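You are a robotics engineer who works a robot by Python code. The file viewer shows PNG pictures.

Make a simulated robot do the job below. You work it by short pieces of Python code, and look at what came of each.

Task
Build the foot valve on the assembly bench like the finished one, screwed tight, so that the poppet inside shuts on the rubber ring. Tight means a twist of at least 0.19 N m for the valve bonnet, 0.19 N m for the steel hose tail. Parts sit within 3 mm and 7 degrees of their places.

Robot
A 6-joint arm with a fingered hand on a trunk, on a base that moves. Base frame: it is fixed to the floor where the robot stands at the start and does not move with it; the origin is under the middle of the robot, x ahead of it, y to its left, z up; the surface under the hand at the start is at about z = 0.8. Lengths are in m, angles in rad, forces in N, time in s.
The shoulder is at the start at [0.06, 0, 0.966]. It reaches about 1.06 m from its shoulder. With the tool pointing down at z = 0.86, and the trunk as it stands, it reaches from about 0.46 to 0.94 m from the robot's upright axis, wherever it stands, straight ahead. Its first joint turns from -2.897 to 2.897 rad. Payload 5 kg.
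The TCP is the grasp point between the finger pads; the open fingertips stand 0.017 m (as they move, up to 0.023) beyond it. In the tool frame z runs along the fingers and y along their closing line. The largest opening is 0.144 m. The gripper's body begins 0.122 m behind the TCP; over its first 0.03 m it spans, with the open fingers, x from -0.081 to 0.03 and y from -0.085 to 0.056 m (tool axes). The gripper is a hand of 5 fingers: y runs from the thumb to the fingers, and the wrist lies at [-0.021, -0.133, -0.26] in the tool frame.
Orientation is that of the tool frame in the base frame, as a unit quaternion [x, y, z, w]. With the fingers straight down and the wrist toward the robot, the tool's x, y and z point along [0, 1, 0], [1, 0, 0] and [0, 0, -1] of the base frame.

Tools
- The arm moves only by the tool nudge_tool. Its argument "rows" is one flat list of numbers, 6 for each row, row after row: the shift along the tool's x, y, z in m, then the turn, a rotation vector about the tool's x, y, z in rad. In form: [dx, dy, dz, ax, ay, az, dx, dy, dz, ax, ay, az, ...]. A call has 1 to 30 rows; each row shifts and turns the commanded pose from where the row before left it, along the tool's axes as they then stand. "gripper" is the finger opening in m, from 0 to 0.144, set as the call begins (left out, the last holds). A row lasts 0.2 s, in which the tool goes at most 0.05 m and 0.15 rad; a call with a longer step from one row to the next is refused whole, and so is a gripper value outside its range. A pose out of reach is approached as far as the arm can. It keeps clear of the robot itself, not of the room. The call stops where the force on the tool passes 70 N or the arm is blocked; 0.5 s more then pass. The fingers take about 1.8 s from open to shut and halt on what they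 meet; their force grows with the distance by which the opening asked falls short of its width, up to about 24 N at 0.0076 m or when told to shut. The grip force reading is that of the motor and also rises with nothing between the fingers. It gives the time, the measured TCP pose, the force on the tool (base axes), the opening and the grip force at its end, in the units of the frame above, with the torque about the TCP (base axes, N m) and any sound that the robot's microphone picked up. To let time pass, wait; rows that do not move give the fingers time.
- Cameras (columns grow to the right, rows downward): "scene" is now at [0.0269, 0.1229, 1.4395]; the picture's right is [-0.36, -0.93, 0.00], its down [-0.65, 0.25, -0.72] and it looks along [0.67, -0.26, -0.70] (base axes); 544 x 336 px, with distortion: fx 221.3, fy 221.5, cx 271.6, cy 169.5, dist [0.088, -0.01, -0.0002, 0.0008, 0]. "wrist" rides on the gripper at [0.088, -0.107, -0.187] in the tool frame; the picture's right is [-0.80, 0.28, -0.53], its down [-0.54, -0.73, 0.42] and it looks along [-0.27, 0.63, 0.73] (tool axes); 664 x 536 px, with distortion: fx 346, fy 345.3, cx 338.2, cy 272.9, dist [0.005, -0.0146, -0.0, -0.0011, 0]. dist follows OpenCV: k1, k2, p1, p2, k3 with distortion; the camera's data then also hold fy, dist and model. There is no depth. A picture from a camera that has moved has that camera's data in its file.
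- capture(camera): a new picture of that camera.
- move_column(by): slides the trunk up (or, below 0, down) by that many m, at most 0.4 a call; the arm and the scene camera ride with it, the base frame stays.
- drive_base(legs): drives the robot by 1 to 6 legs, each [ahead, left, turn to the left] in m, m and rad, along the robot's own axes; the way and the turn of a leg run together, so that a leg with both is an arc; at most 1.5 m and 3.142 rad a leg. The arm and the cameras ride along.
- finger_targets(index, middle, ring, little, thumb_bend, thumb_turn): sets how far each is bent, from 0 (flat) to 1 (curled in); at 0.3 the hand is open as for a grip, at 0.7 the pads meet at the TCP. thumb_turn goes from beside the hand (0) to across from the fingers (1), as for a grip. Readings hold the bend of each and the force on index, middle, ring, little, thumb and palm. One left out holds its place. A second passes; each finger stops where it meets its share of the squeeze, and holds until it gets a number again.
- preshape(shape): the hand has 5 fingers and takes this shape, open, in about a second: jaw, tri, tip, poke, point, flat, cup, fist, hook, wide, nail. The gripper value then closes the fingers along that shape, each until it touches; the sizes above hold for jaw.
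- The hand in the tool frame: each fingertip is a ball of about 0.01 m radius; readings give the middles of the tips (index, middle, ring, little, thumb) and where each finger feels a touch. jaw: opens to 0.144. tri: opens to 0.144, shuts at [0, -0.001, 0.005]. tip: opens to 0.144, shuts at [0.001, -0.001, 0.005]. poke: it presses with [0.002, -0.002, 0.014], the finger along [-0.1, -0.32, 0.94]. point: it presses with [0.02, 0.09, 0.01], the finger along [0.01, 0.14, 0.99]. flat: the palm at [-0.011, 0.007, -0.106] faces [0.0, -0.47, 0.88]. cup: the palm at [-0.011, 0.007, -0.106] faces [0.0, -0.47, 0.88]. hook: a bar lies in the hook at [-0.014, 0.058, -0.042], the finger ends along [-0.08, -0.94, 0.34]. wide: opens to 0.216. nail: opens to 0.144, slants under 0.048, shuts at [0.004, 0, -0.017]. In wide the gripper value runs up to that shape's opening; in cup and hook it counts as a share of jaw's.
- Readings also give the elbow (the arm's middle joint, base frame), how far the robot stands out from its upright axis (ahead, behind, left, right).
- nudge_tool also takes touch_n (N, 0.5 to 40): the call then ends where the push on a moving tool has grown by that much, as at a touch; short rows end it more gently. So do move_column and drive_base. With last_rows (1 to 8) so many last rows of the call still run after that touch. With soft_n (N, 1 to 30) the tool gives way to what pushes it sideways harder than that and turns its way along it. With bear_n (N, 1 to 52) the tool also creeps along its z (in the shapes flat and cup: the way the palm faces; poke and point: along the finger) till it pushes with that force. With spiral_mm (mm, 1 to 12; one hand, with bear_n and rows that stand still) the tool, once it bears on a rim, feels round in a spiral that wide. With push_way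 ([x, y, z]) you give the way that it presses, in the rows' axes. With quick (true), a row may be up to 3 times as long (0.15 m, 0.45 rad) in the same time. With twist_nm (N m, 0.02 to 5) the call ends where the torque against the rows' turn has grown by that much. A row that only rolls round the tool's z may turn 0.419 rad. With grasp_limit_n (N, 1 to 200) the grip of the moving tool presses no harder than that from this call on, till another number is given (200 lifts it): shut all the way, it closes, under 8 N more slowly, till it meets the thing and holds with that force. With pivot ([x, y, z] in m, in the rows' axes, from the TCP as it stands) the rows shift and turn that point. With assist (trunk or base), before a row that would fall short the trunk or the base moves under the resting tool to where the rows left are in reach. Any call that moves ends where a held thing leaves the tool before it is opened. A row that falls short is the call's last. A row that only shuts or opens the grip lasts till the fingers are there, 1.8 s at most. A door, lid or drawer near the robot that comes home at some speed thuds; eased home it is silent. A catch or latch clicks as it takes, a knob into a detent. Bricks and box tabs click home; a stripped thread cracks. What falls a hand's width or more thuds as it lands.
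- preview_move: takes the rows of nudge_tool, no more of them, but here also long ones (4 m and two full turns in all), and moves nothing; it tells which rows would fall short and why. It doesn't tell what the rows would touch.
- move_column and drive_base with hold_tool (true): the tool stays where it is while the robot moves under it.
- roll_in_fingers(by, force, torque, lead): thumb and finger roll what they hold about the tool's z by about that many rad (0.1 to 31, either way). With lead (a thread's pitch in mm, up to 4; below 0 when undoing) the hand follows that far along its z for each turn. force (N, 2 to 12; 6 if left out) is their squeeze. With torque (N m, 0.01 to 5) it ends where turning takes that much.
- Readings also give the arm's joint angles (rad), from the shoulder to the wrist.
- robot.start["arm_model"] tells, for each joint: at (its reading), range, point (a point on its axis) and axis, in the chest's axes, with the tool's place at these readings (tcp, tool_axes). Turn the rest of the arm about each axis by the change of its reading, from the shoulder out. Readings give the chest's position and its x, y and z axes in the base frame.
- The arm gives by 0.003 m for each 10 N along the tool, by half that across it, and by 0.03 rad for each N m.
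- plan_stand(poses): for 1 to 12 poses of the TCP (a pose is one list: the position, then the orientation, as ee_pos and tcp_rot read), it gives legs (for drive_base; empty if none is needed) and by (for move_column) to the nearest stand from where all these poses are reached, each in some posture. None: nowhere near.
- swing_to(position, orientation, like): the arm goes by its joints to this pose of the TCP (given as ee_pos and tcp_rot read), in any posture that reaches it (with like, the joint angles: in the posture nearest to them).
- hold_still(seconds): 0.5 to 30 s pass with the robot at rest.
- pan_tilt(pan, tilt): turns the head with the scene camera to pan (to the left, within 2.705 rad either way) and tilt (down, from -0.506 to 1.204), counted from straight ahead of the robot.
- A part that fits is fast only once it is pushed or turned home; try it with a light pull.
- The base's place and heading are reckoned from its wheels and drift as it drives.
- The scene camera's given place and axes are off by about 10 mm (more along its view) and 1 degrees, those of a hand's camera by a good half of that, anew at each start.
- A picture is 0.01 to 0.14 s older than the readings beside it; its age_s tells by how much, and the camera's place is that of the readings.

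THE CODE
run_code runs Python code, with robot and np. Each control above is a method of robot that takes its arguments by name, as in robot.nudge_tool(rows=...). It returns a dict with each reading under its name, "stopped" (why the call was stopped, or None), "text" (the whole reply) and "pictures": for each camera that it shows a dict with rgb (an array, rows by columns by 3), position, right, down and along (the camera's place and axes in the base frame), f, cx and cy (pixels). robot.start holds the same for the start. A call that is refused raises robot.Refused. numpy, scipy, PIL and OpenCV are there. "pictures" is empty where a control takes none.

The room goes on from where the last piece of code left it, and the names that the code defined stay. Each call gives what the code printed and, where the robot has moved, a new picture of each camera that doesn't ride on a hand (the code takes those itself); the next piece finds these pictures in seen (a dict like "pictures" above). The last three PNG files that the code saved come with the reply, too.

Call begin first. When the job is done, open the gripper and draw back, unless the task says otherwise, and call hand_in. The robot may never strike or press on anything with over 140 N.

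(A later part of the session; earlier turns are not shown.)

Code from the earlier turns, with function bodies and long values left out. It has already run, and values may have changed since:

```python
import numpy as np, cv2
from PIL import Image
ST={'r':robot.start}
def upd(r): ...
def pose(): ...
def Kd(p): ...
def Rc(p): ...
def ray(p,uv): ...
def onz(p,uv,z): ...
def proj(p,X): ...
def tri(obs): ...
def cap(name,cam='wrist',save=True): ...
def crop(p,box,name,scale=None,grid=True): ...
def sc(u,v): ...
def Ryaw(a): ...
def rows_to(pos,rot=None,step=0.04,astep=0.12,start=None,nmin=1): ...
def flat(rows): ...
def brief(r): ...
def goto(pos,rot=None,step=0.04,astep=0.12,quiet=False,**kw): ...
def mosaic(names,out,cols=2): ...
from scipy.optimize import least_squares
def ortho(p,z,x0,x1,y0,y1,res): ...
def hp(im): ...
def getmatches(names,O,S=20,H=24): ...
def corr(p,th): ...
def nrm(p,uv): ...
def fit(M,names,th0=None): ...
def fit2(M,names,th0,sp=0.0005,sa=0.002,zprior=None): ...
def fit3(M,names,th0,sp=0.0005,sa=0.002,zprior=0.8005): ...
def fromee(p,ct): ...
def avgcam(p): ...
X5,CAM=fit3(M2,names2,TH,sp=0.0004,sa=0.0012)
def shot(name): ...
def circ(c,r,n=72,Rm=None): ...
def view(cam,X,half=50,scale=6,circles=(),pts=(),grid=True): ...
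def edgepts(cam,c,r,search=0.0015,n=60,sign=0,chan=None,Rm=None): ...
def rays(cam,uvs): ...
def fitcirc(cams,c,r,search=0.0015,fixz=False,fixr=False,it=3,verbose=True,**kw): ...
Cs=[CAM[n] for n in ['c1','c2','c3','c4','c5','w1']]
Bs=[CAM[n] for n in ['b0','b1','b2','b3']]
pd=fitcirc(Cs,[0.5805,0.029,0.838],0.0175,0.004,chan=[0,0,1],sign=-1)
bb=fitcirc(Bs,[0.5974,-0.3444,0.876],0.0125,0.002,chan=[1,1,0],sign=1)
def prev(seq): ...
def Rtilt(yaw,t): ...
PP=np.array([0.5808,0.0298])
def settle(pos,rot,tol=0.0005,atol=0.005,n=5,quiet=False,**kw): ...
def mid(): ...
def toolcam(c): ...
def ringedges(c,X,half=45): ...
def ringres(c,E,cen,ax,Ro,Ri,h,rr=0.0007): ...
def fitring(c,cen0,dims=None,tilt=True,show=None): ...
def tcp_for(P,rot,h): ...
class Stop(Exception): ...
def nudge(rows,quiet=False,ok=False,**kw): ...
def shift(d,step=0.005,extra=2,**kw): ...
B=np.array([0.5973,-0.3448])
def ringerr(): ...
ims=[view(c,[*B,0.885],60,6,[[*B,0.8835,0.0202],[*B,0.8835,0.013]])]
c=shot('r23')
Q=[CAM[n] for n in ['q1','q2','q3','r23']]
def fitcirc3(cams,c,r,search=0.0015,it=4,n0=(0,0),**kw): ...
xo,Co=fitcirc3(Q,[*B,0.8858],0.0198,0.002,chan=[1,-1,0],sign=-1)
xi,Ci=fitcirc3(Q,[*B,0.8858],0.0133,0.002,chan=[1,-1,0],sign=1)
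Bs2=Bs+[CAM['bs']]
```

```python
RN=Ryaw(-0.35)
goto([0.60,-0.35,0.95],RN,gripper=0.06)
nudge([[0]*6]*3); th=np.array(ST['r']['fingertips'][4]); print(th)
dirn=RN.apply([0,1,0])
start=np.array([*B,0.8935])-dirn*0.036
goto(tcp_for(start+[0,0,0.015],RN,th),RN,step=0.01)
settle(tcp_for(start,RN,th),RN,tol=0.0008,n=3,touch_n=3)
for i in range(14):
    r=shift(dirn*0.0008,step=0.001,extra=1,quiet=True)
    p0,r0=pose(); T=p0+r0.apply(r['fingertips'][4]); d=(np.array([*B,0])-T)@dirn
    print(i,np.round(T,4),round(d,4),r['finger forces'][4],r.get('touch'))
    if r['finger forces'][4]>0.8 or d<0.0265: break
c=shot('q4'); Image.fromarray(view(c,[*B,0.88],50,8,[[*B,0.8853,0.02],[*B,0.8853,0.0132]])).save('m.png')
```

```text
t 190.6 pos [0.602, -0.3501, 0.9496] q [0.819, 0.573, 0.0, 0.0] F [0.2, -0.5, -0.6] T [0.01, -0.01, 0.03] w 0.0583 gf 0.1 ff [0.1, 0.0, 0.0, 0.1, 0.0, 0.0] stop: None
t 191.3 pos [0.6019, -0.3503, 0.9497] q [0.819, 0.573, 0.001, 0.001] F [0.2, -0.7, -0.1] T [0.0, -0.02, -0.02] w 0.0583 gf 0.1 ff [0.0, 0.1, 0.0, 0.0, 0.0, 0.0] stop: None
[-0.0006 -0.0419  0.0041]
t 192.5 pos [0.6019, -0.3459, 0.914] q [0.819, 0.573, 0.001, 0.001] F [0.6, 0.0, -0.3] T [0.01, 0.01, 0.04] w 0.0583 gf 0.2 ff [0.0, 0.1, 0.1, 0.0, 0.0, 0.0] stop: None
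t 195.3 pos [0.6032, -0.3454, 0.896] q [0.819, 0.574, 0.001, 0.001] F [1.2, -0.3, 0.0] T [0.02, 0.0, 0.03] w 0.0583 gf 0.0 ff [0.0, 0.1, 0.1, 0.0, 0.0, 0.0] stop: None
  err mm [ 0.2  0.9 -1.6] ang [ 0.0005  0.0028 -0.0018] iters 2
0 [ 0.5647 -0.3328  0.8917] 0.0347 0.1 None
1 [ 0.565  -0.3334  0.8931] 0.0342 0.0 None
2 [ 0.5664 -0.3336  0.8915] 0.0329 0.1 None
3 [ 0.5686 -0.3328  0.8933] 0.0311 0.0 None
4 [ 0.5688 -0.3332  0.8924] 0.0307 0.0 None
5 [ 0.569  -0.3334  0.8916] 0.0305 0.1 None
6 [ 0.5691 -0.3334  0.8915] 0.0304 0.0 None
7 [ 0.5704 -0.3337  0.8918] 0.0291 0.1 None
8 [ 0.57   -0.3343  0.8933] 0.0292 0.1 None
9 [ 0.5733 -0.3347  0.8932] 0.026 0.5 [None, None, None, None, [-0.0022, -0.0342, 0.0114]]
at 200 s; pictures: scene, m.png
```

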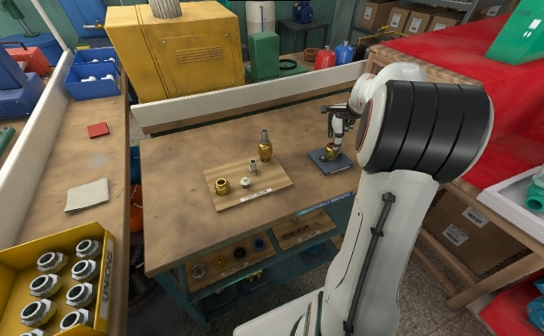

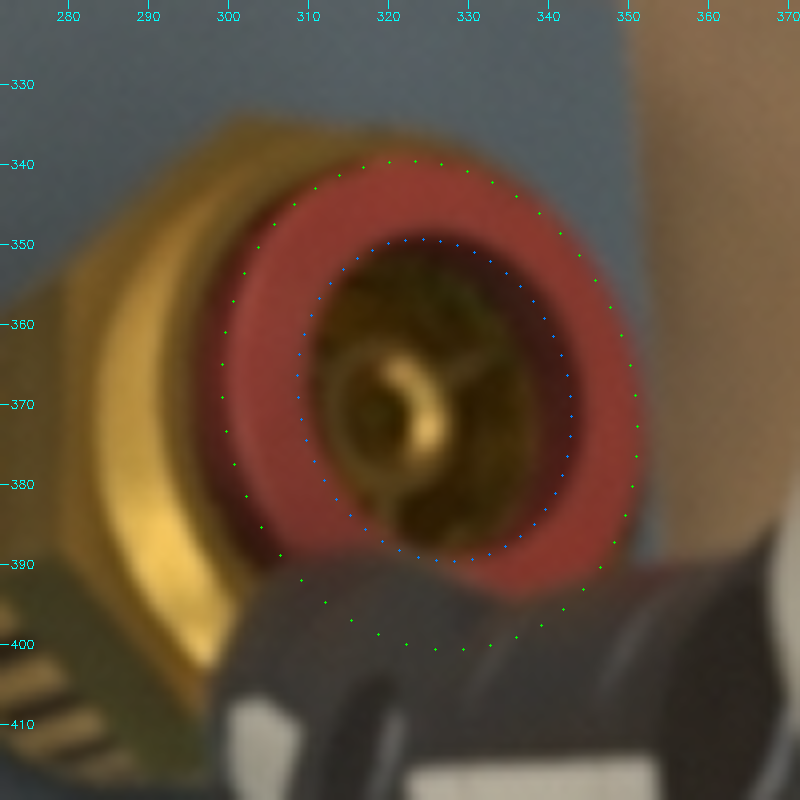

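```python
for i in range(5):
    r=shift(dirn*0.0003+[0,0,-0.0007],step=0.001,extra=1,quiet=True)
    p0,r0=pose(); T=p0+r0.apply(r['fingertips'][4]); d=(np.array([*B,0])-T)@dirn
    print(i,np.round(T,4),round(d,4),r['finger forces'][4],r.get('touch'))
    if r['finger forces'][4]>1.5: break
shift(-dirn*0.005+[0,0,0.005],step=0.002,extra=0)
shift([0,0,0.04],step=0.01)
shot('q5')
def inspect(tag):
    goto([0.66,-0.40,0.95],Ryaw(0.0),quiet=True); nudge([[0]*6]*2,quiet=True); shot(tag+'1')
    goto([0.57,-0.38,0.95],Ryaw(-1.4),quiet=True); nudge([[0]*6]*2,quiet=True); shot(tag+'2')
    goto([0.50,-0.43,0.95],Rtilt(-0.2,0.4),quiet=True); goto([0.50,-0.43,0.88],Rtilt(-0.2,0.4),quiet=True); nudge([[0]*6]*2,quiet=True); shot(tag+'3')
    goto([0.50,-0.43,0.96],Rtilt(-0.2,0.4))
    return [CAM[tag+k] for k in '123']
Q2=inspect('u')+[CAM['q5']]
xo,Co=fitcirc3(Q2,[*B,0.8858],0.0198,0.002,chan=[1,-1,0],sign=-1)
xi,Ci=fitcirc3(Q2,[*B,0.8858],0.0133,0.002,chan=[1,-1,0],sign=1)
mosaic([view(c,[*B,0.88],40,8,[[*B,0.8853,0.02],[*B,0.8853,0.0132]]) for c in [Q2[0],Q2[3],Q2[2],Q[2]]],'m')
```

```text
0 [ 0.573  -0.3335  0.8924] 0.0267 0.9 [None, None, None, None, [-0.0016, -0.0338, 0.01]]
1 [ 0.5735 -0.3338  0.8921] 0.0261 1.9 [None, None, None, None, [-0.0016, -0.0345, 0.0093]]
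t 203.0 pos [0.6075, -0.3471, 0.9008] q [0.819, 0.574, 0.002, 0.001] F [0.8, -0.7, 0.6] T [0.02, 0.03, -0.01] w 0.0583 gf 0.1 ff [0.1, 0.0, 0.0, 0.0, 0.0, 0.1] stop: None
t 204.5 pos [0.6075, -0.3461, 0.9395] q [0.819, 0.574, 0.001, 0.001] F [0.1, -0.3, -0.1] T [0.04, 0.0, -0.01] w 0.0583 gf 0.0 ff [0.0, 0.0, 0.0, 0.0, 0.1, 0.1] stop: None
t 216.3 pos [0.4993, -0.4308, 0.9582] q [0.762, 0.617, 0.125, 0.152] F [-1.3, -0.3, -0.6] T [0.03, -0.02, 0.01] w 0.0584 gf 0.0 ff [0.1, 0.0, 0.0, 0.1, 0.0, 0.0] stop: None
[ 0.598  -0.3448  0.8853  0.02   -0.0061  0.0135] med 0.44 231
[ 0.5979 -0.3452  0.8859  0.0132  0.0227 -0.0042] med 0.37 232
at 216 s; pictures: scene, m.png
```

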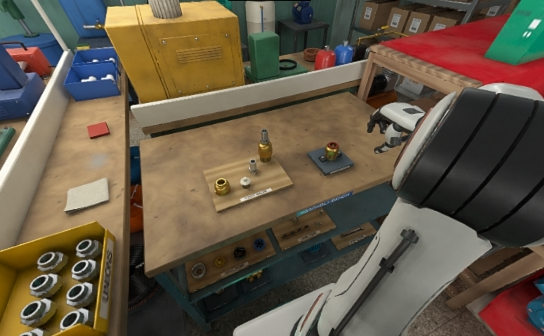

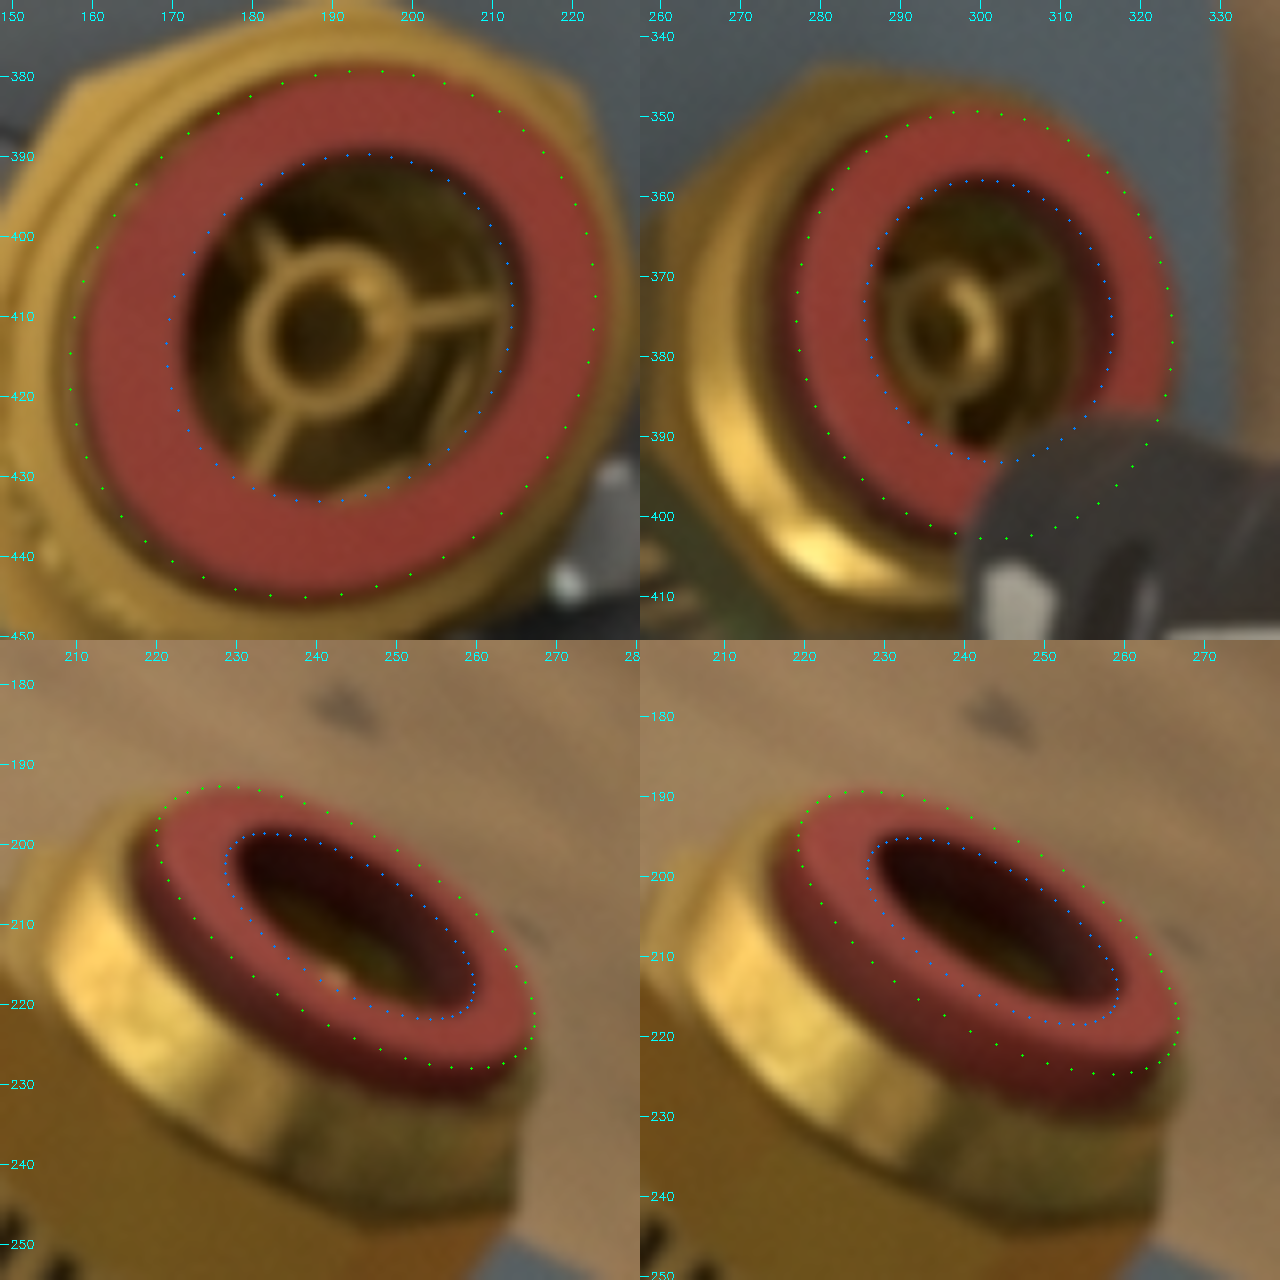

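```python
RP=Ryaw(-0.5)
goto([0.57,-0.25,0.99],RP,gripper=0.032)
goto([*PP,0.98],RP)
goto([*PP,0.91],RP,step=0.02); nudge([[0]*6]*2)
c=shot('p0'); print(ST['r']['fingertips'],ST['r']['joint angles'])
fitcirc([c],pd[:3],pd[3],0.002,fixz=True,chan=[0,0,1],sign=-1)
pd2=fitcirc(Cs+[c,CAM['ps']],pd[:3],pd[3],0.002,chan=[0,0,1],sign=-1)
Image.fromarray(c['rgb']).save('w.png')
Image.fromarray(view(c,[*PP,0.85],50,8,[pd2,[*pd2[:2],0.856,0.0065]])).save('m.png')
```

```text
t 218.0 pos [0.568, -0.2487, 0.9895] q [0.86, 0.51, -0.003, 0.001] F [-0.4, -0.1, -0.1] T [0.02, 0.04, 0.01] w 0.0308 gf 0.0 ff [0.0, 0.0, 0.1, 0.1, 0.2, 0.0] stop: None
t 220.4 pos [0.5794, 0.0276, 0.9824] q [0.859, 0.511, 0.003, 0.001] F [-0.5, -0.4, -0.3] T [0.03, -0.01, -0.05] w 0.0308 gf 0.0 ff [0.1, 0.1, 0.0, 0.0, 0.0, 0.0] stop: None
t 221.7 pos [0.5822, 0.0286, 0.9081] q [0.859, 0.512, -0.001, -0.001] F [-0.1, 0.2, -0.7] T [-0.04, -0.01, 0.01] w 0.0308 gf 0.0 ff [0.0, 0.0, 0.0, 0.0, 0.0, 0.0] stop: None
t 222.1 pos [0.582, 0.0286, 0.9083] q [0.859, 0.512, 0.0, 0.0] F [0.6, 0.0, -0.2] T [0.02, -0.02, -0.02] w 0.0308 gf 0.0 ff [0.0, 0.1, 0.0, 0.1, 0.1, 0.0] stop: None
[[0.0013, 0.0263, 0.0053], [-0.0123, -0.0057, -0.067], [-0.0356, -0.0096, -0.0787], [-0.0506, -0.0123, -0.089], [0.0003, -0.0282, 0.0046]] [-0.185, -0.061, 0.0, 2.105, -0.853, 0.787, 0.904]
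[0.5805 0.0294 0.8399 0.0194] med 0.12 53
[0.5808 0.0298 0.8401 0.0193] med 0.26 466
at 222 s; pictures: scene, w.png, m.png
```

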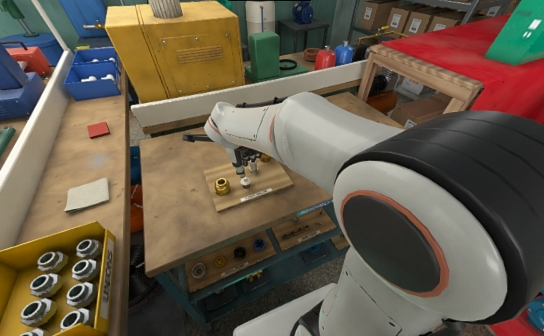

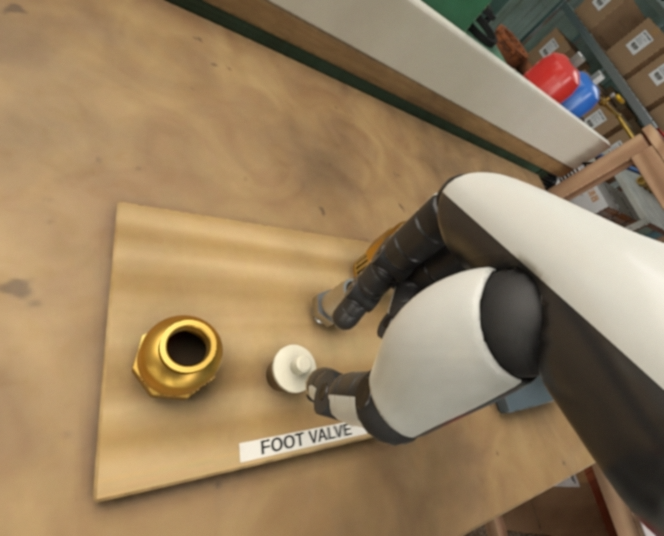

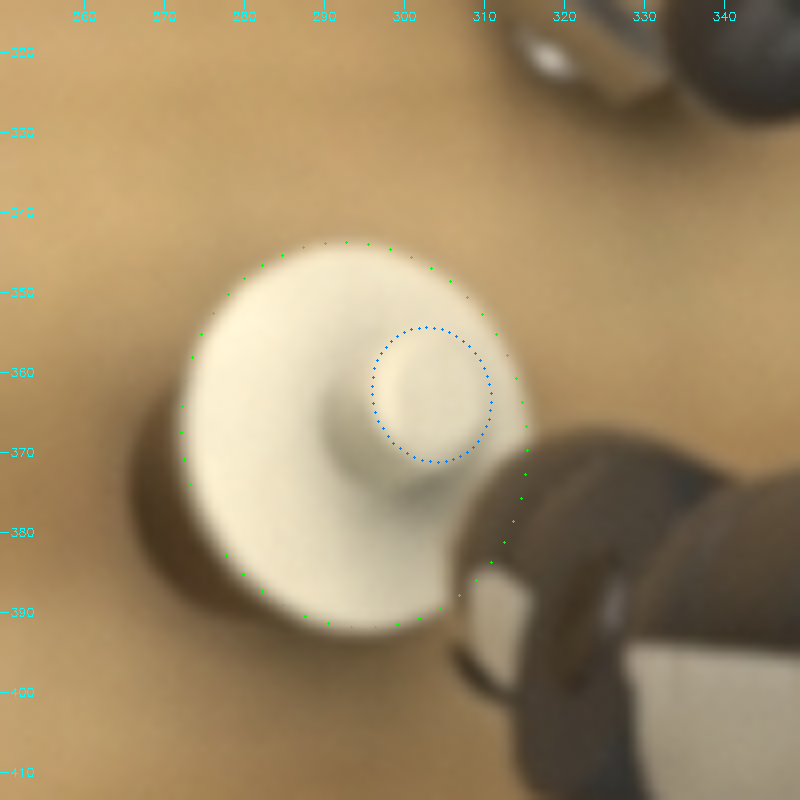

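```python
PP=np.array([0.5807,0.0296])
r=upd(robot.preshape(shape='nail'))
nudge([[0]*6]*9,gripper=0.024); print(ST['r']['fingertips'])
hm=np.array([0.0038,-0.0005,0])
goto(tcp_for([*PP,0.862],RP,hm),RP,step=0.01)
settle(tcp_for([*PP,0.856],RP,hm),RP,tol=0.0008,n=2,touch_n=3)
goto(tcp_for([*PP,0.840],RP,hm),RP,step=0.002,touch_n=2.5)
settle(tcp_for([*PP,0.8368],RP,hm),RP,tol=0.0007,n=3,touch_n=2.5)
c=shot('p1'); print(ST['r'].get('touch'))
Image.fromarray(view(c,[*PP,0.85],50,8,[pd2,[*pd2[:2],0.857,0.0065]])).save('m.png')
```

```text
t 226.4 pos [0.582, 0.0286, 0.9084] q [0.859, 0.512, 0.0, 0.0] F [-0.8, -0.3, -0.5] T [0.03, 0.0, 0.02] w 0.0245 gf 0.0 ff [0.1, 0.0, 0.0, 0.1, 0.1, 0.1] stop: None
[[0.0033, 0.0231, -0.0153], [-0.0115, -0.006, -0.0671], [-0.0349, -0.0105, -0.0779], [-0.0518, -0.0115, -0.0876], [0.0026, -0.0244, -0.0183]]
t 227.9 pos [0.5784, 0.0282, 0.8639] q [0.861, 0.508, -0.001, -0.001] F [-0.1, 0.3, 0.6] T [0.02, -0.04, 0.01] w 0.0245 gf 0.0 ff [0.0, 0.1, 0.1, 0.0, 0.0, 0.0] stop: None
t 229.5 pos [0.5791, 0.0266, 0.8554] q [0.861, 0.508, 0.003, 0.0] F [0.3, -0.3, -0.1] T [-0.04, -0.01, -0.01] w 0.0245 gf 0.1 ff [0.0, 0.1, 0.0, 0.0, 0.1, 0.1] stop: None
  err mm [-0.2  0.6 -0.6] ang [-0.0031  0.0052  0.0047] iters 1
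t 231.5 pos [0.5796, 0.0253, 0.8415] q [0.858, 0.513, 0.001, 0.003] F [-0.2, 0.1, 0.1] T [0.05, -0.02, 0.0] w 0.0245 gf 0.0 ff [0.0, 0.1, 0.0, 0.1, 0.0, 0.0] stop: None
t 233.9 pos [0.5778, 0.0268, 0.8376] q [0.858, 0.513, -0.004, 0.0] F [0.2, -0.4, 0.1] T [0.02, -0.02, -0.02] w 0.0254 gf 0.0 ff [0.0, 0.0, 0.0, 0.0, 0.0, 0.1] stop: None
  err mm [-1.5  0.8  0.8] ang [ 0.0041 -0.0069 -0.007 ] iters 2
None
at 234 s; pictures: scene, m.png
```

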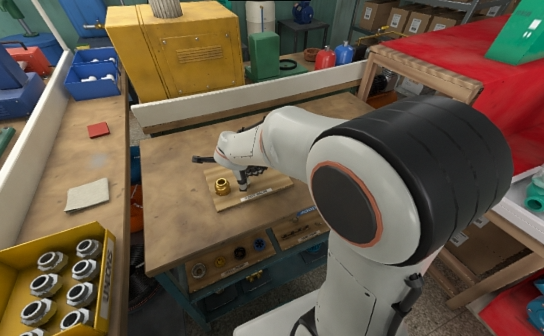

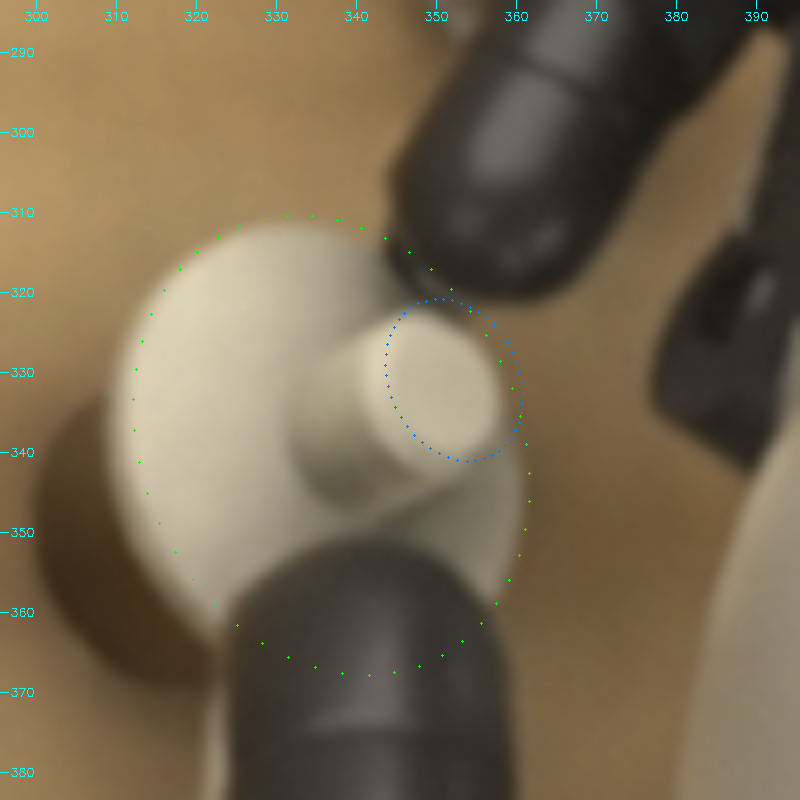

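```python
def popfit(c,g):
    tc=toolcam(c)
    x=fitcirc([tc],g,0.0194,0.003,fixz=True,fixr=True,chan=[0,0,1],sign=-1)
    return x
tc=toolcam(c); z0=pose()[0][2]
print(onz(tc,(349.8,331.3),z0-0.857)); x=popfit(c,[0.004,0,z0-0.840])
print(mid())
```

```text
[ 0.00549623 -0.00013708 -0.0194    ]
[ 0.0049 -0.0014 -0.0024  0.0194] med 0.43 50
[ 0.0029  -0.00145 -0.0175 ]
at 234 s; pictures: none, as the robot has not moved
```

```python
nudge([[0.001,0,0.0008,0,0,0]]+[[0]*6]*2)
r=nudge([[0]*6]*6,gripper=0.0,grasp_limit_n=5); print(r.get('touch'),r['fingertips'])
c=shot('p2'); ims=[view(toolcam(c),[0.004,0,-0.005],45,7)]; z0=pose()[0][2]; x=popfit(c,[0.004,0,z0-0.840]); zd=z0-0.840
r=nudge([[0,0,-0.002,0,0,0]]*4+[[0]*6]*2); print(r.get('touch'),r['fingertips'])
r=upd(robot.hold_still(seconds=3)); brief(r); print(r.get('touch'),r['fingertips'])
c=shot('p3'); ims.append(view(toolcam(c),[0.004,0,-0.005],45,7)); x=popfit(c,[0.004,0,zd])
mosaic(ims,'m')
```

```text
t 234.6 pos [0.5787, 0.0273, 0.8369] q [0.858, 0.513, -0.004, 0.0] F [-0.4, 0.4, 0.0] T [0.0, -0.02, -0.05] w 0.0254 gf 0.2 ff [0.0, 0.0, 0.0, 0.0, 0.0, 0.1] stop: None
t 236.8 pos [0.5809, 0.0275, 0.8379] q [0.858, 0.513, -0.003, -0.001] F [1.1, -1.1, 3.0] T [0.02, 0.01, 0.01] w 0.0095 gf 5.3 ff [7.2, 0.0, 0.0, 0.1, 2.4, 0.1] stop: None
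[[0.0054, 0.007, -0.0121], None, None, None, [0.0024, -0.007, -0.0182]] [[0.0039, 0.0142, -0.0167], [-0.0122, -0.0041, -0.0813], [-0.0361, -0.0091, -0.0897], [-0.0522, -0.0098, -0.098], [0.0042, -0.016, -0.0184]]
[ 0.0029 -0.0016 -0.0021  0.0194] med 0.3 40
t 238.1 pos [0.5792, 0.0281, 0.8439] q [0.858, 0.513, -0.003, -0.001] F [0.3, -0.2, -0.6] T [0.02, 0.01, 0.03] w 0.0089 gf 5.0 ff [4.6, 0.0, 0.0, 0.0, 2.9, 0.0] stop: None
[[0.0053, 0.0063, -0.0135], None, None, None, [0.0033, -0.0072, -0.0176]] [[0.0039, 0.0142, -0.0167], [-0.0125, -0.0051, -0.0811], [-0.0357, -0.0081, -0.091], [-0.0522, -0.0098, -0.098], [0.0042, -0.016, -0.0184]]
t 241.1 pos [0.5793, 0.028, 0.8439] q [0.858, 0.513, -0.003, -0.001] F [0.7, -0.4, -0.5] T [-0.02, 0.01, -0.05] w 0.0089 gf 4.9 ff [4.2, 0.1, 0.0, 0.0, 3.0, 0.1] stop: None
[[0.0059, 0.0061, -0.0146], None, None, None, [0.0033, -0.0068, -0.0176]] [[0.0039, 0.0142, -0.0167], [-0.0125, -0.0051, -0.0811], [-0.0357, -0.0081, -0.091], [-0.0522, -0.0098, -0.098], [0.0042, -0.016, -0.0184]]
[ 0.0031 -0.0023 -0.0021  0.0194] med 0.22 39
at 241 s; pictures: scene, m.png
```

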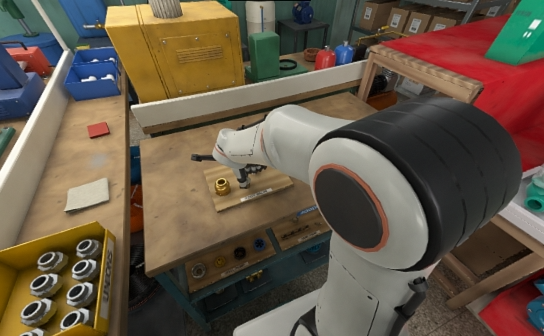

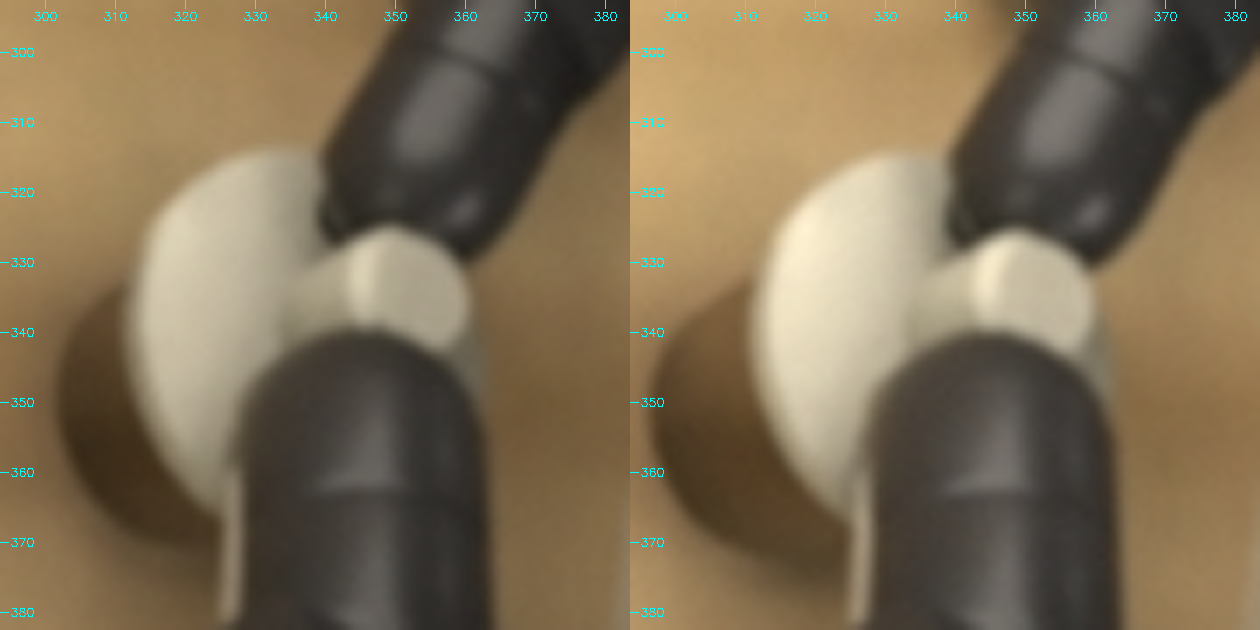

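```python
r=nudge([[0,0,-0.003,0,0,0]]*8+[[0]*6]*2); print(r.get('touch'),r['fingertips'])
c=shot('p4'); ims=[view(toolcam(c),[0.004,0,-0.002],45,7)]; x=popfit(c,[0.004,0,zd])
r=upd(robot.hold_still(seconds=4)); brief(r); print(r.get('touch'),r['fingertips'])
c=shot('p5'); ims.append(view(toolcam(c),[0.004,0,-0.002],45,7)); x=popfit(c,[0.004,0,zd])
mosaic(ims,'m')
s=robot.capture(camera='scene')['pictures']['scene']
Image.fromarray(view(s,[*PP,0.86],25,14)).save('s.png')
```

```text
t 243.2 pos [0.5789, 0.0281, 0.8676] q [0.858, 0.513, -0.004, 0.0] F [-0.4, 0.6, -0.1] T [-0.03, 0.01, -0.03] w 0.0089 gf 4.9 ff [3.2, 0.0, 0.0, 0.1, 3.2, 0.1] stop: None
[[0.0038, 0.0064, -0.0154], None, None, None, [0.0037, -0.0073, -0.0176]] [[0.0039, 0.0142, -0.0167], [-0.0125, -0.0051, -0.0811], [-0.0357, -0.0081, -0.091], [-0.0522, -0.0098, -0.098], [0.0042, -0.016, -0.0184]]
[ 0.003  -0.0023 -0.0021  0.0194] med 0.22 40
t 247.2 pos [0.579, 0.0282, 0.8675] q [0.858, 0.513, -0.003, -0.001] F [0.9, -0.3, -0.5] T [-0.04, 0.02, 0.02] w 0.0088 gf 5.5 ff [3.9, 0.1, 0.0, 0.0, 3.8, 0.0] stop: None
[[0.0034, 0.0047, -0.0161], None, None, None, [0.0023, -0.0069, -0.0179]] [[0.0052, 0.0133, -0.0167], [-0.0123, -0.0043, -0.0814], [-0.0364, -0.007, -0.0919], [-0.0522, -0.0098, -0.098], [0.0042, -0.016, -0.0184]]
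[ 0.0031 -0.0023 -0.0021  0.0194] med 0.2 38
at 247 s; pictures: scene, m.png, s.png
```

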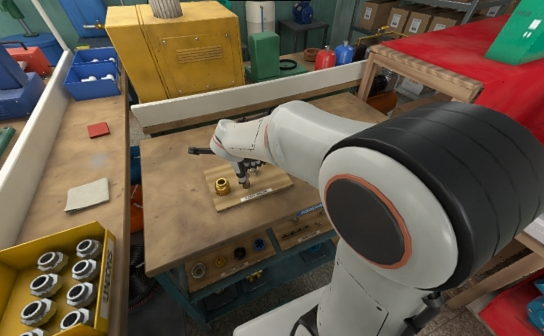

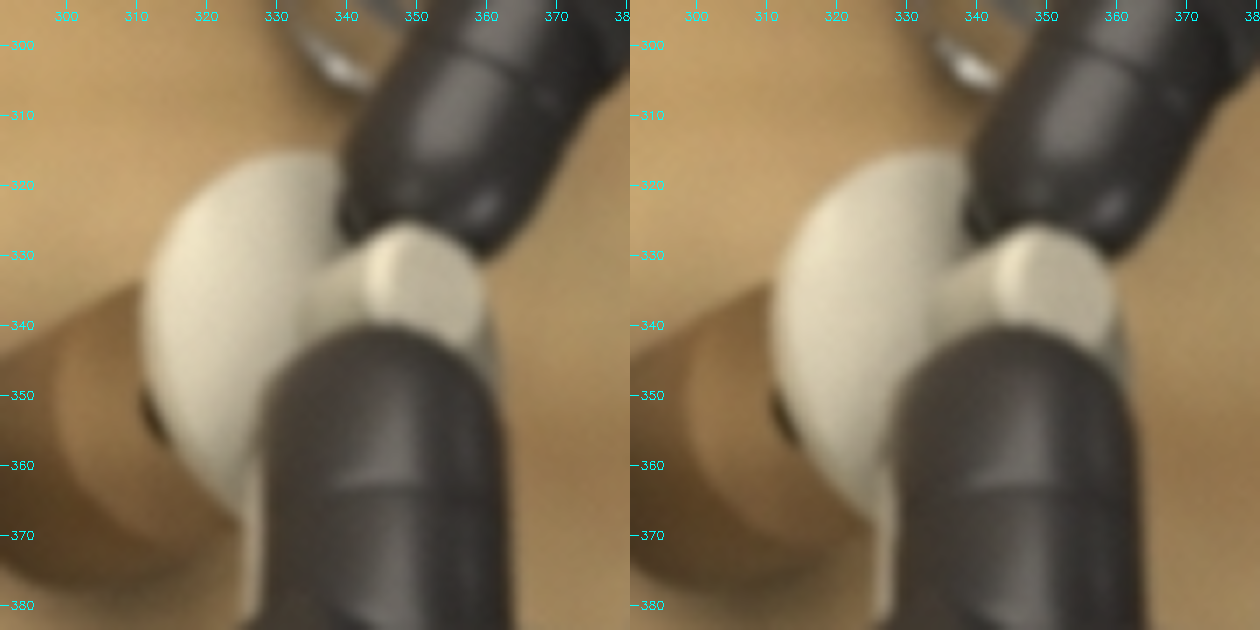

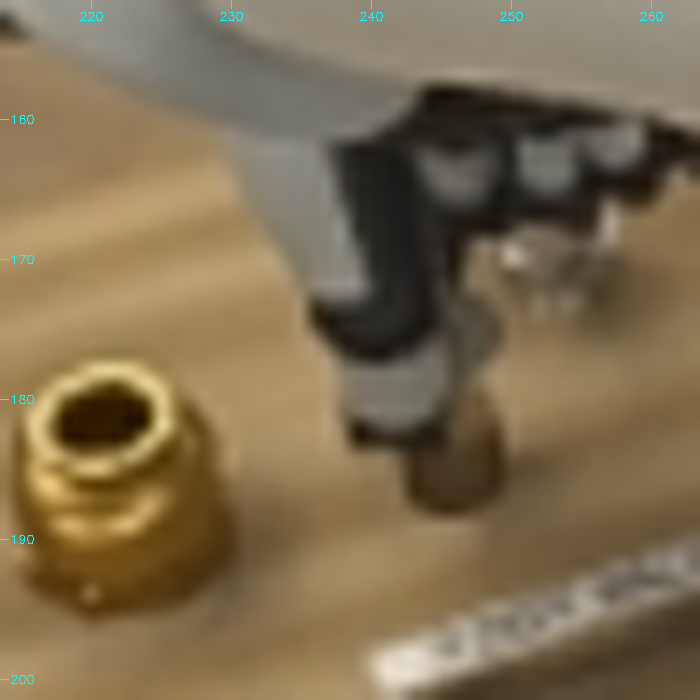

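```python
goto([0.579,0.028,0.935],RP,step=0.012)
goto([0.572,-0.18,0.94],RP,step=0.02)
RB=Ryaw(-0.55)
goto([0.595,-0.346,0.94],RB,step=0.02); nudge([[0]*6]*2); print(ST['r'].get('touch'))
c=shot('p6'); tc=toolcam(c); x=popfit(c,[0.003,-0.002,zd])
k=fitcirc([tc],[0.004,-0.0015,-0.0191],0.0065,0.001,fixz=True,fixr=True,chan=[1,1,1],sign=-1)
Image.fromarray(view(tc,[0.004,0,-0.002],45,10,[x,k])).save('m.png')
Image.fromarray(c['rgb']).save('w.png')
```

```text
t 248.8 pos [0.5764, 0.027, 0.9374] q [0.861, 0.508, -0.002, -0.002] F [0.3, 0.7, -1.3] T [0.01, -0.05, 0.03] w 0.0088 gf 4.8 ff [4.0, 0.1, 0.0, 0.0, 3.9, 0.0] stop: None
t 252.1 pos [0.5745, -0.1803, 0.9395] q [0.86, 0.51, 0.002, 0.003] F [0.3, 0.4, -0.4] T [0.0, -0.02, 0.01] w 0.0088 gf 5.2 ff [3.8, 0.0, 0.0, 0.0, 3.9, 0.0] stop: None
t 254.5 pos [0.595, -0.3481, 0.9391] q [0.873, 0.487, 0.001, -0.001] F [0.3, -0.3, -0.4] T [0.0, -0.02, -0.03] w 0.0088 gf 4.5 ff [3.9, 0.0, 0.0, 0.0, 3.9, 0.0] stop: None
t 255.0 pos [0.595, -0.348, 0.939] q [0.873, 0.487, 0.002, 0.0] F [1.0, 0.9, 0.3] T [0.02, 0.01, 0.02] w 0.0088 gf 5.3 ff [3.9, 0.1, 0.0, 0.1, 3.9, 0.1] stop: None
[[0.0046, 0.0046, -0.0165], None, None, None, [0.0032, -0.0073, -0.0182]]
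[ 0.0036 -0.0025 -0.0021  0.0194] med 0.21 38
[ 0.0038 -0.002  -0.0191  0.0065] med 0.26 56
at 255 s; pictures: scene, m.png, w.png
```

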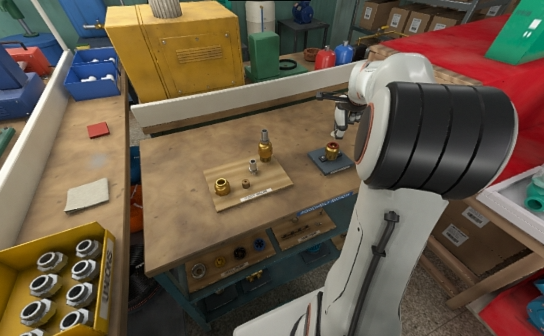

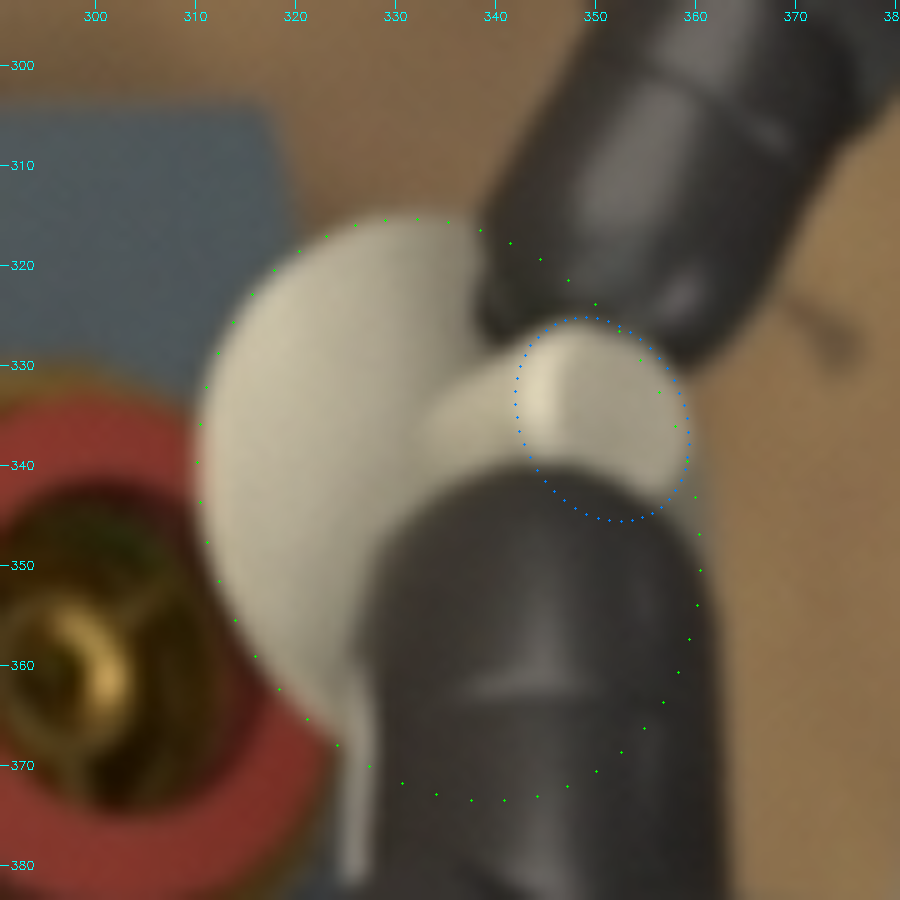

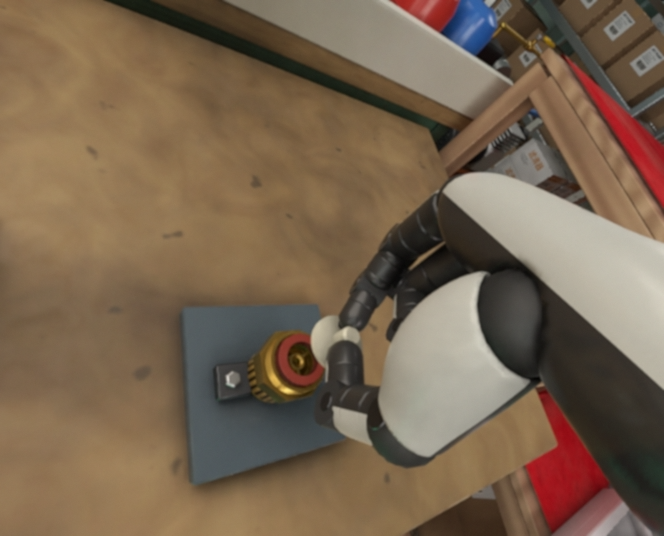

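```python
def descend(xy,rot,h,zend,step=0.002,gain=0.6,touch=2.0,verbose=True,nrow=2,**kw):
    for i in range(60):
        p0,r0=pose(); P=p0+r0.apply(h); e=np.array([xy[0]-P[0],xy[1]-P[1],0])
        if p0[2]<=zend+0.0004: break
        dz=-min(step,p0[2]-zend+0.0003)
        dr=(r0.inv()*rot).as_rotvec()*gain*0.7
        d=r0.inv().apply(e*gain+[0,0,dz])
        r=nudge([list(d/nrow)+list(dr/nrow)]*nrow,quiet=True,touch_n=touch,**kw)
        p0,r0=pose(); P=p0+r0.apply(h)
        if verbose: print(' z',round(p0[2],4),'e',np.round((P[:2]-xy)*1000,1),'tilt',np.round((rot*r0.inv()).as_rotvec()[:2],3),'F',r['contact_force'],'ff',r['finger forces'][0],r['finger forces'][4])
        if r['stopped']: break
    return ST['r']
hp_=np.array([0.0036,-0.002,0.02])
B=np.array([0.5974,-0.3447])
descend(B,RB,hp_,0.912,step=0.005)
descend(B,RB,hp_,0.893,step=0.002,touch=2.0)
c=shot('p7'); Image.fromarray(view(c,[*B,0.888],50,8,[[*B,0.8855,0.02],[*B,pose()[0][2]+0.0021,0.0194]])).save('m.png')
```

```text
z 0.9317 e [-1.2  2.6] tilt [-0.003  0.001] F [0.4, 0.6, 0.5] ff 3.9 3.8
 z 0.9277 e [-0.3  1.3] tilt [-0.004 -0.   ] F [0.2, 1.2, -0.3] ff 3.9 3.9
 z 0.9223 e [ 0.1 -0.4] tilt [-0.004  0.003] F [0.6, 0.7, -0.3] ff 3.9 3.9
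 z 0.9195 e [-0.9  0.6] tilt [-0.004  0.003] F [0.1, -0.5, 0.2] ff 3.9 3.9
 z 0.9128 e [0.5 0.9] tilt [ 0.004 -0.003] F [-0.2, -0.3, 0.2] ff 3.9 3.9
 z 0.9115 e [-0.4 -0.2] tilt [ 0.001 -0.002] F [-0.7, -0.7, 0.2] ff 3.8 3.9
 z 0.9097 e [-0.4 -0.3] tilt [ 0.001 -0.002] F [-0.7, -0.6, 0.0] ff 3.9 3.8
 z 0.9072 e [-0.8  0.6] tilt [ 0.001 -0.002] F [0.4, 0.5, -0.4] ff 3.9 4.0
 z 0.9075 e [-0.4 -0.1] tilt [ 0.001 -0.002] F [0.0, 0.3, -0.1] ff 3.8 3.9
 z 0.9028 e [0.9 0.2] tilt [ 0.001 -0.002] F [0.8, 0.6, 0.2] ff 3.9 3.9
 z 0.9008 e [0.2 0.4] tilt [ 0.001 -0.002] F [0.2, -0.1, -0.3] ff 3.9 3.9
 z 0.9 e [-0.9  0.3] tilt [ 0.001 -0.002] F [-0.5, -0.6, 0.0] ff 3.9 4.0
 z 0.8981 e [ 0.6 -0.5] tilt [ 0.001 -0.002] F [-0.6, -0.4, -0.6] ff 3.7 4.1
 z 0.896 e [ 0.4 -0.5] tilt [-0.007  0.008] F [1.0, 0.4, 0.3] ff 3.9 4.0
 z 0.8945 e [ 1.  -0.4] tilt [0.004 0.005] F [0.1, 0.2, -0.4] ff 3.9 3.9
 z 0.8906 e [ 0.2 -0.6] tilt [-0.002 -0.001] F [0.2, -0.1, -0.4] ff 4.0 3.9
at 268 s; pictures: scene, m.png
```

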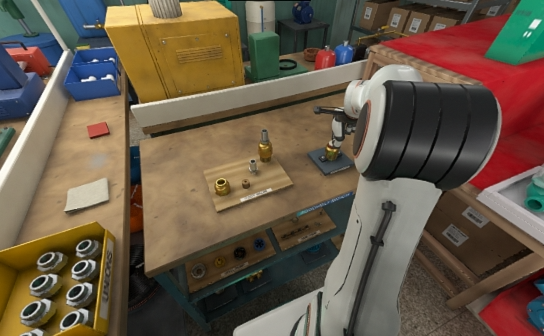

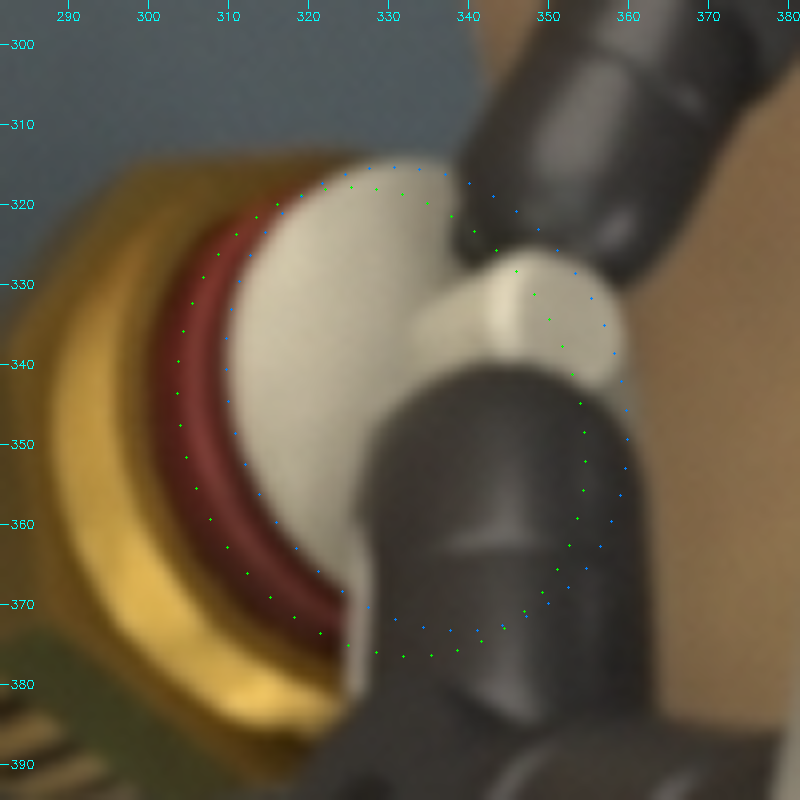

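```python
descend(B,RB,hp_,0.881,step=0.0012,touch=2.0)
r=ST['r']; print(r.get('touch'))
c=shot('p8'); Image.fromarray(view(c,[*B,0.888],50,8,[[*B,0.8855,0.02],[*B,0.8875,0.0194]])).save('m.png')
```

```text
z 0.8907 e [ 0.1 -0.7] tilt [-0.002 -0.001] F [0.2, 0.3, 0.1] ff 3.9 3.9
 z 0.8901 e [-1.   0.9] tilt [ 0.    -0.004] F [0.0, 0.4, -1.0] ff 4.1 3.9
 z 0.8889 e [ 0.4 -0.5] tilt [-0.003 -0.004] F [0.3, 0.2, -0.3] ff 4.1 3.9
 z 0.888 e [0.4 0.3] tilt [0.002 0.005] F [0.3, 0.1, -0.3] ff 3.9 4.1
 z 0.8866 e [-0.5  0.1] tilt [-0.     0.004] F [0.2, 1.1, -0.1] ff 4.1 4.1
 z 0.886 e [0.6 0.8] tilt [-0.     0.004] F [-0.4, -1.3, 0.7] ff 4.9 4.1
t 273.2 pos [0.5978, -0.3481, 0.886] q [0.872, 0.489, 0.002, 0.001] F [0.7, -0.3, 0.9] T [0.02, 0.01, 0.03] w 0.0093 gf 5.0 ff [4.3, 0.1, 0.0, 0.0, 4.3, 0.0] stop: stopped in row 2: the force on the tool changed by as much as was asked; the commanded pose now lies on the row's line, as far along as the tool got
 z 0.886 e [0.7 0.7] tilt [-0.     0.004] F [0.7, -0.3, 0.9] ff 4.3 4.3
[[0.0049, 0.0053, -0.0162], None, None, None, [0.0027, -0.007, -0.018]]
at 273 s; pictures: scene, m.png
```

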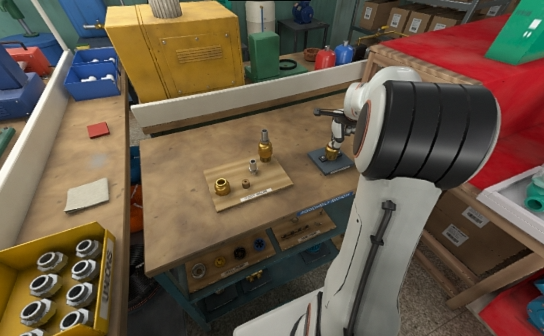

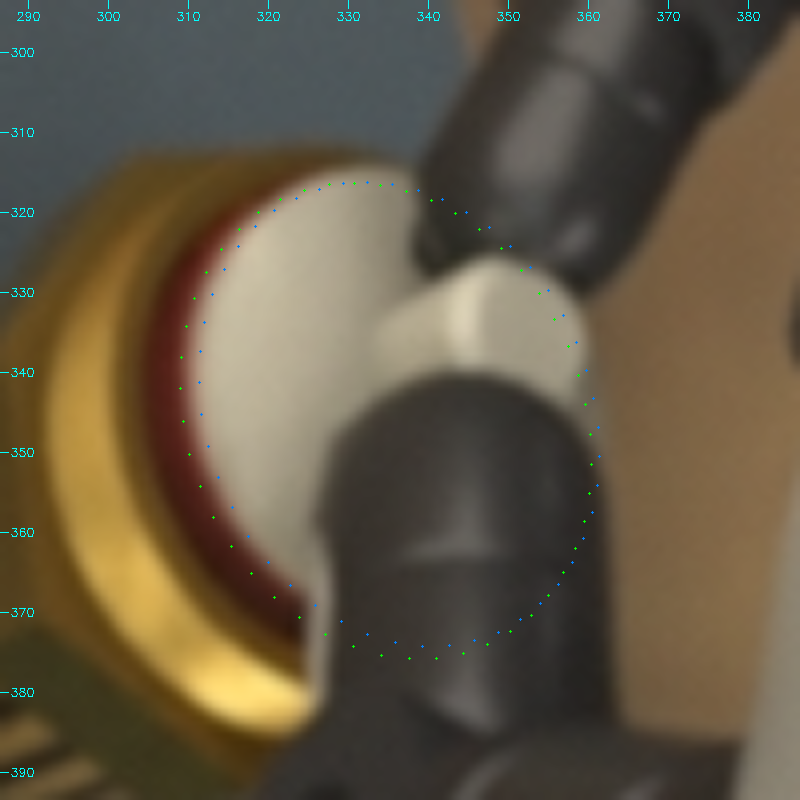

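```python
nudge([[0]*6]*4,gripper=0.028)
shift([0,0,0.012],step=0.003,extra=0); shift([0,0,0.05],step=0.01)
shot('v0')
Q3=inspect('v')+[CAM['v0']]
xd,Cd=fitcirc3(Q3,[*B,0.888],0.0193,0.002,chan=[0,0,1],sign=-1)
mosaic([view(c,[*B,0.885],45,7,[[*B,0.8855,0.02],[*B,0.9045,0.0065]]) for c in Q3],'m')
```

```text
t 275.2 pos [0.5969, -0.3482, 0.8869] q [0.872, 0.489, 0.002, 0.001] F [0.4, -0.3, -0.2] T [-0.01, -0.02, 0.02] w 0.0301 gf 0.0 ff [0.0, 0.0, 0.0, 0.0, 0.0, 0.0] stop: None
t 276.6 pos [0.5976, -0.348, 0.8976] q [0.872, 0.49, -0.002, -0.003] F [0.1, 0.5, -0.9] T [0.01, -0.01, 0.03] w 0.0301 gf 0.1 ff [0.0, 0.1, 0.1, 0.0, 0.0, 0.0] stop: None
t 278.3 pos [0.5963, -0.3464, 0.9453] q [0.872, 0.49, -0.002, -0.003] F [-0.3, -0.5, -0.3] T [0.01, 0.02, -0.01] w 0.0301 gf 0.0 ff [0.0, 0.0, 0.1, 0.0, 0.1, 0.0] stop: None
t 290.0 pos [0.4985, -0.4271, 0.9636] q [0.759, 0.62, 0.127, 0.152] F [-0.3, 0.6, -0.2] T [-0.01, -0.01, -0.01] w 0.03 gf 0.1 ff [0.1, 0.1, 0.0, 0.0, 0.0, 0.0] stop: None
[ 0.5979 -0.3439  0.8872  0.0197 -0.0704 -0.0016] med 0.26 234
at 290 s; pictures: scene, m.png
```

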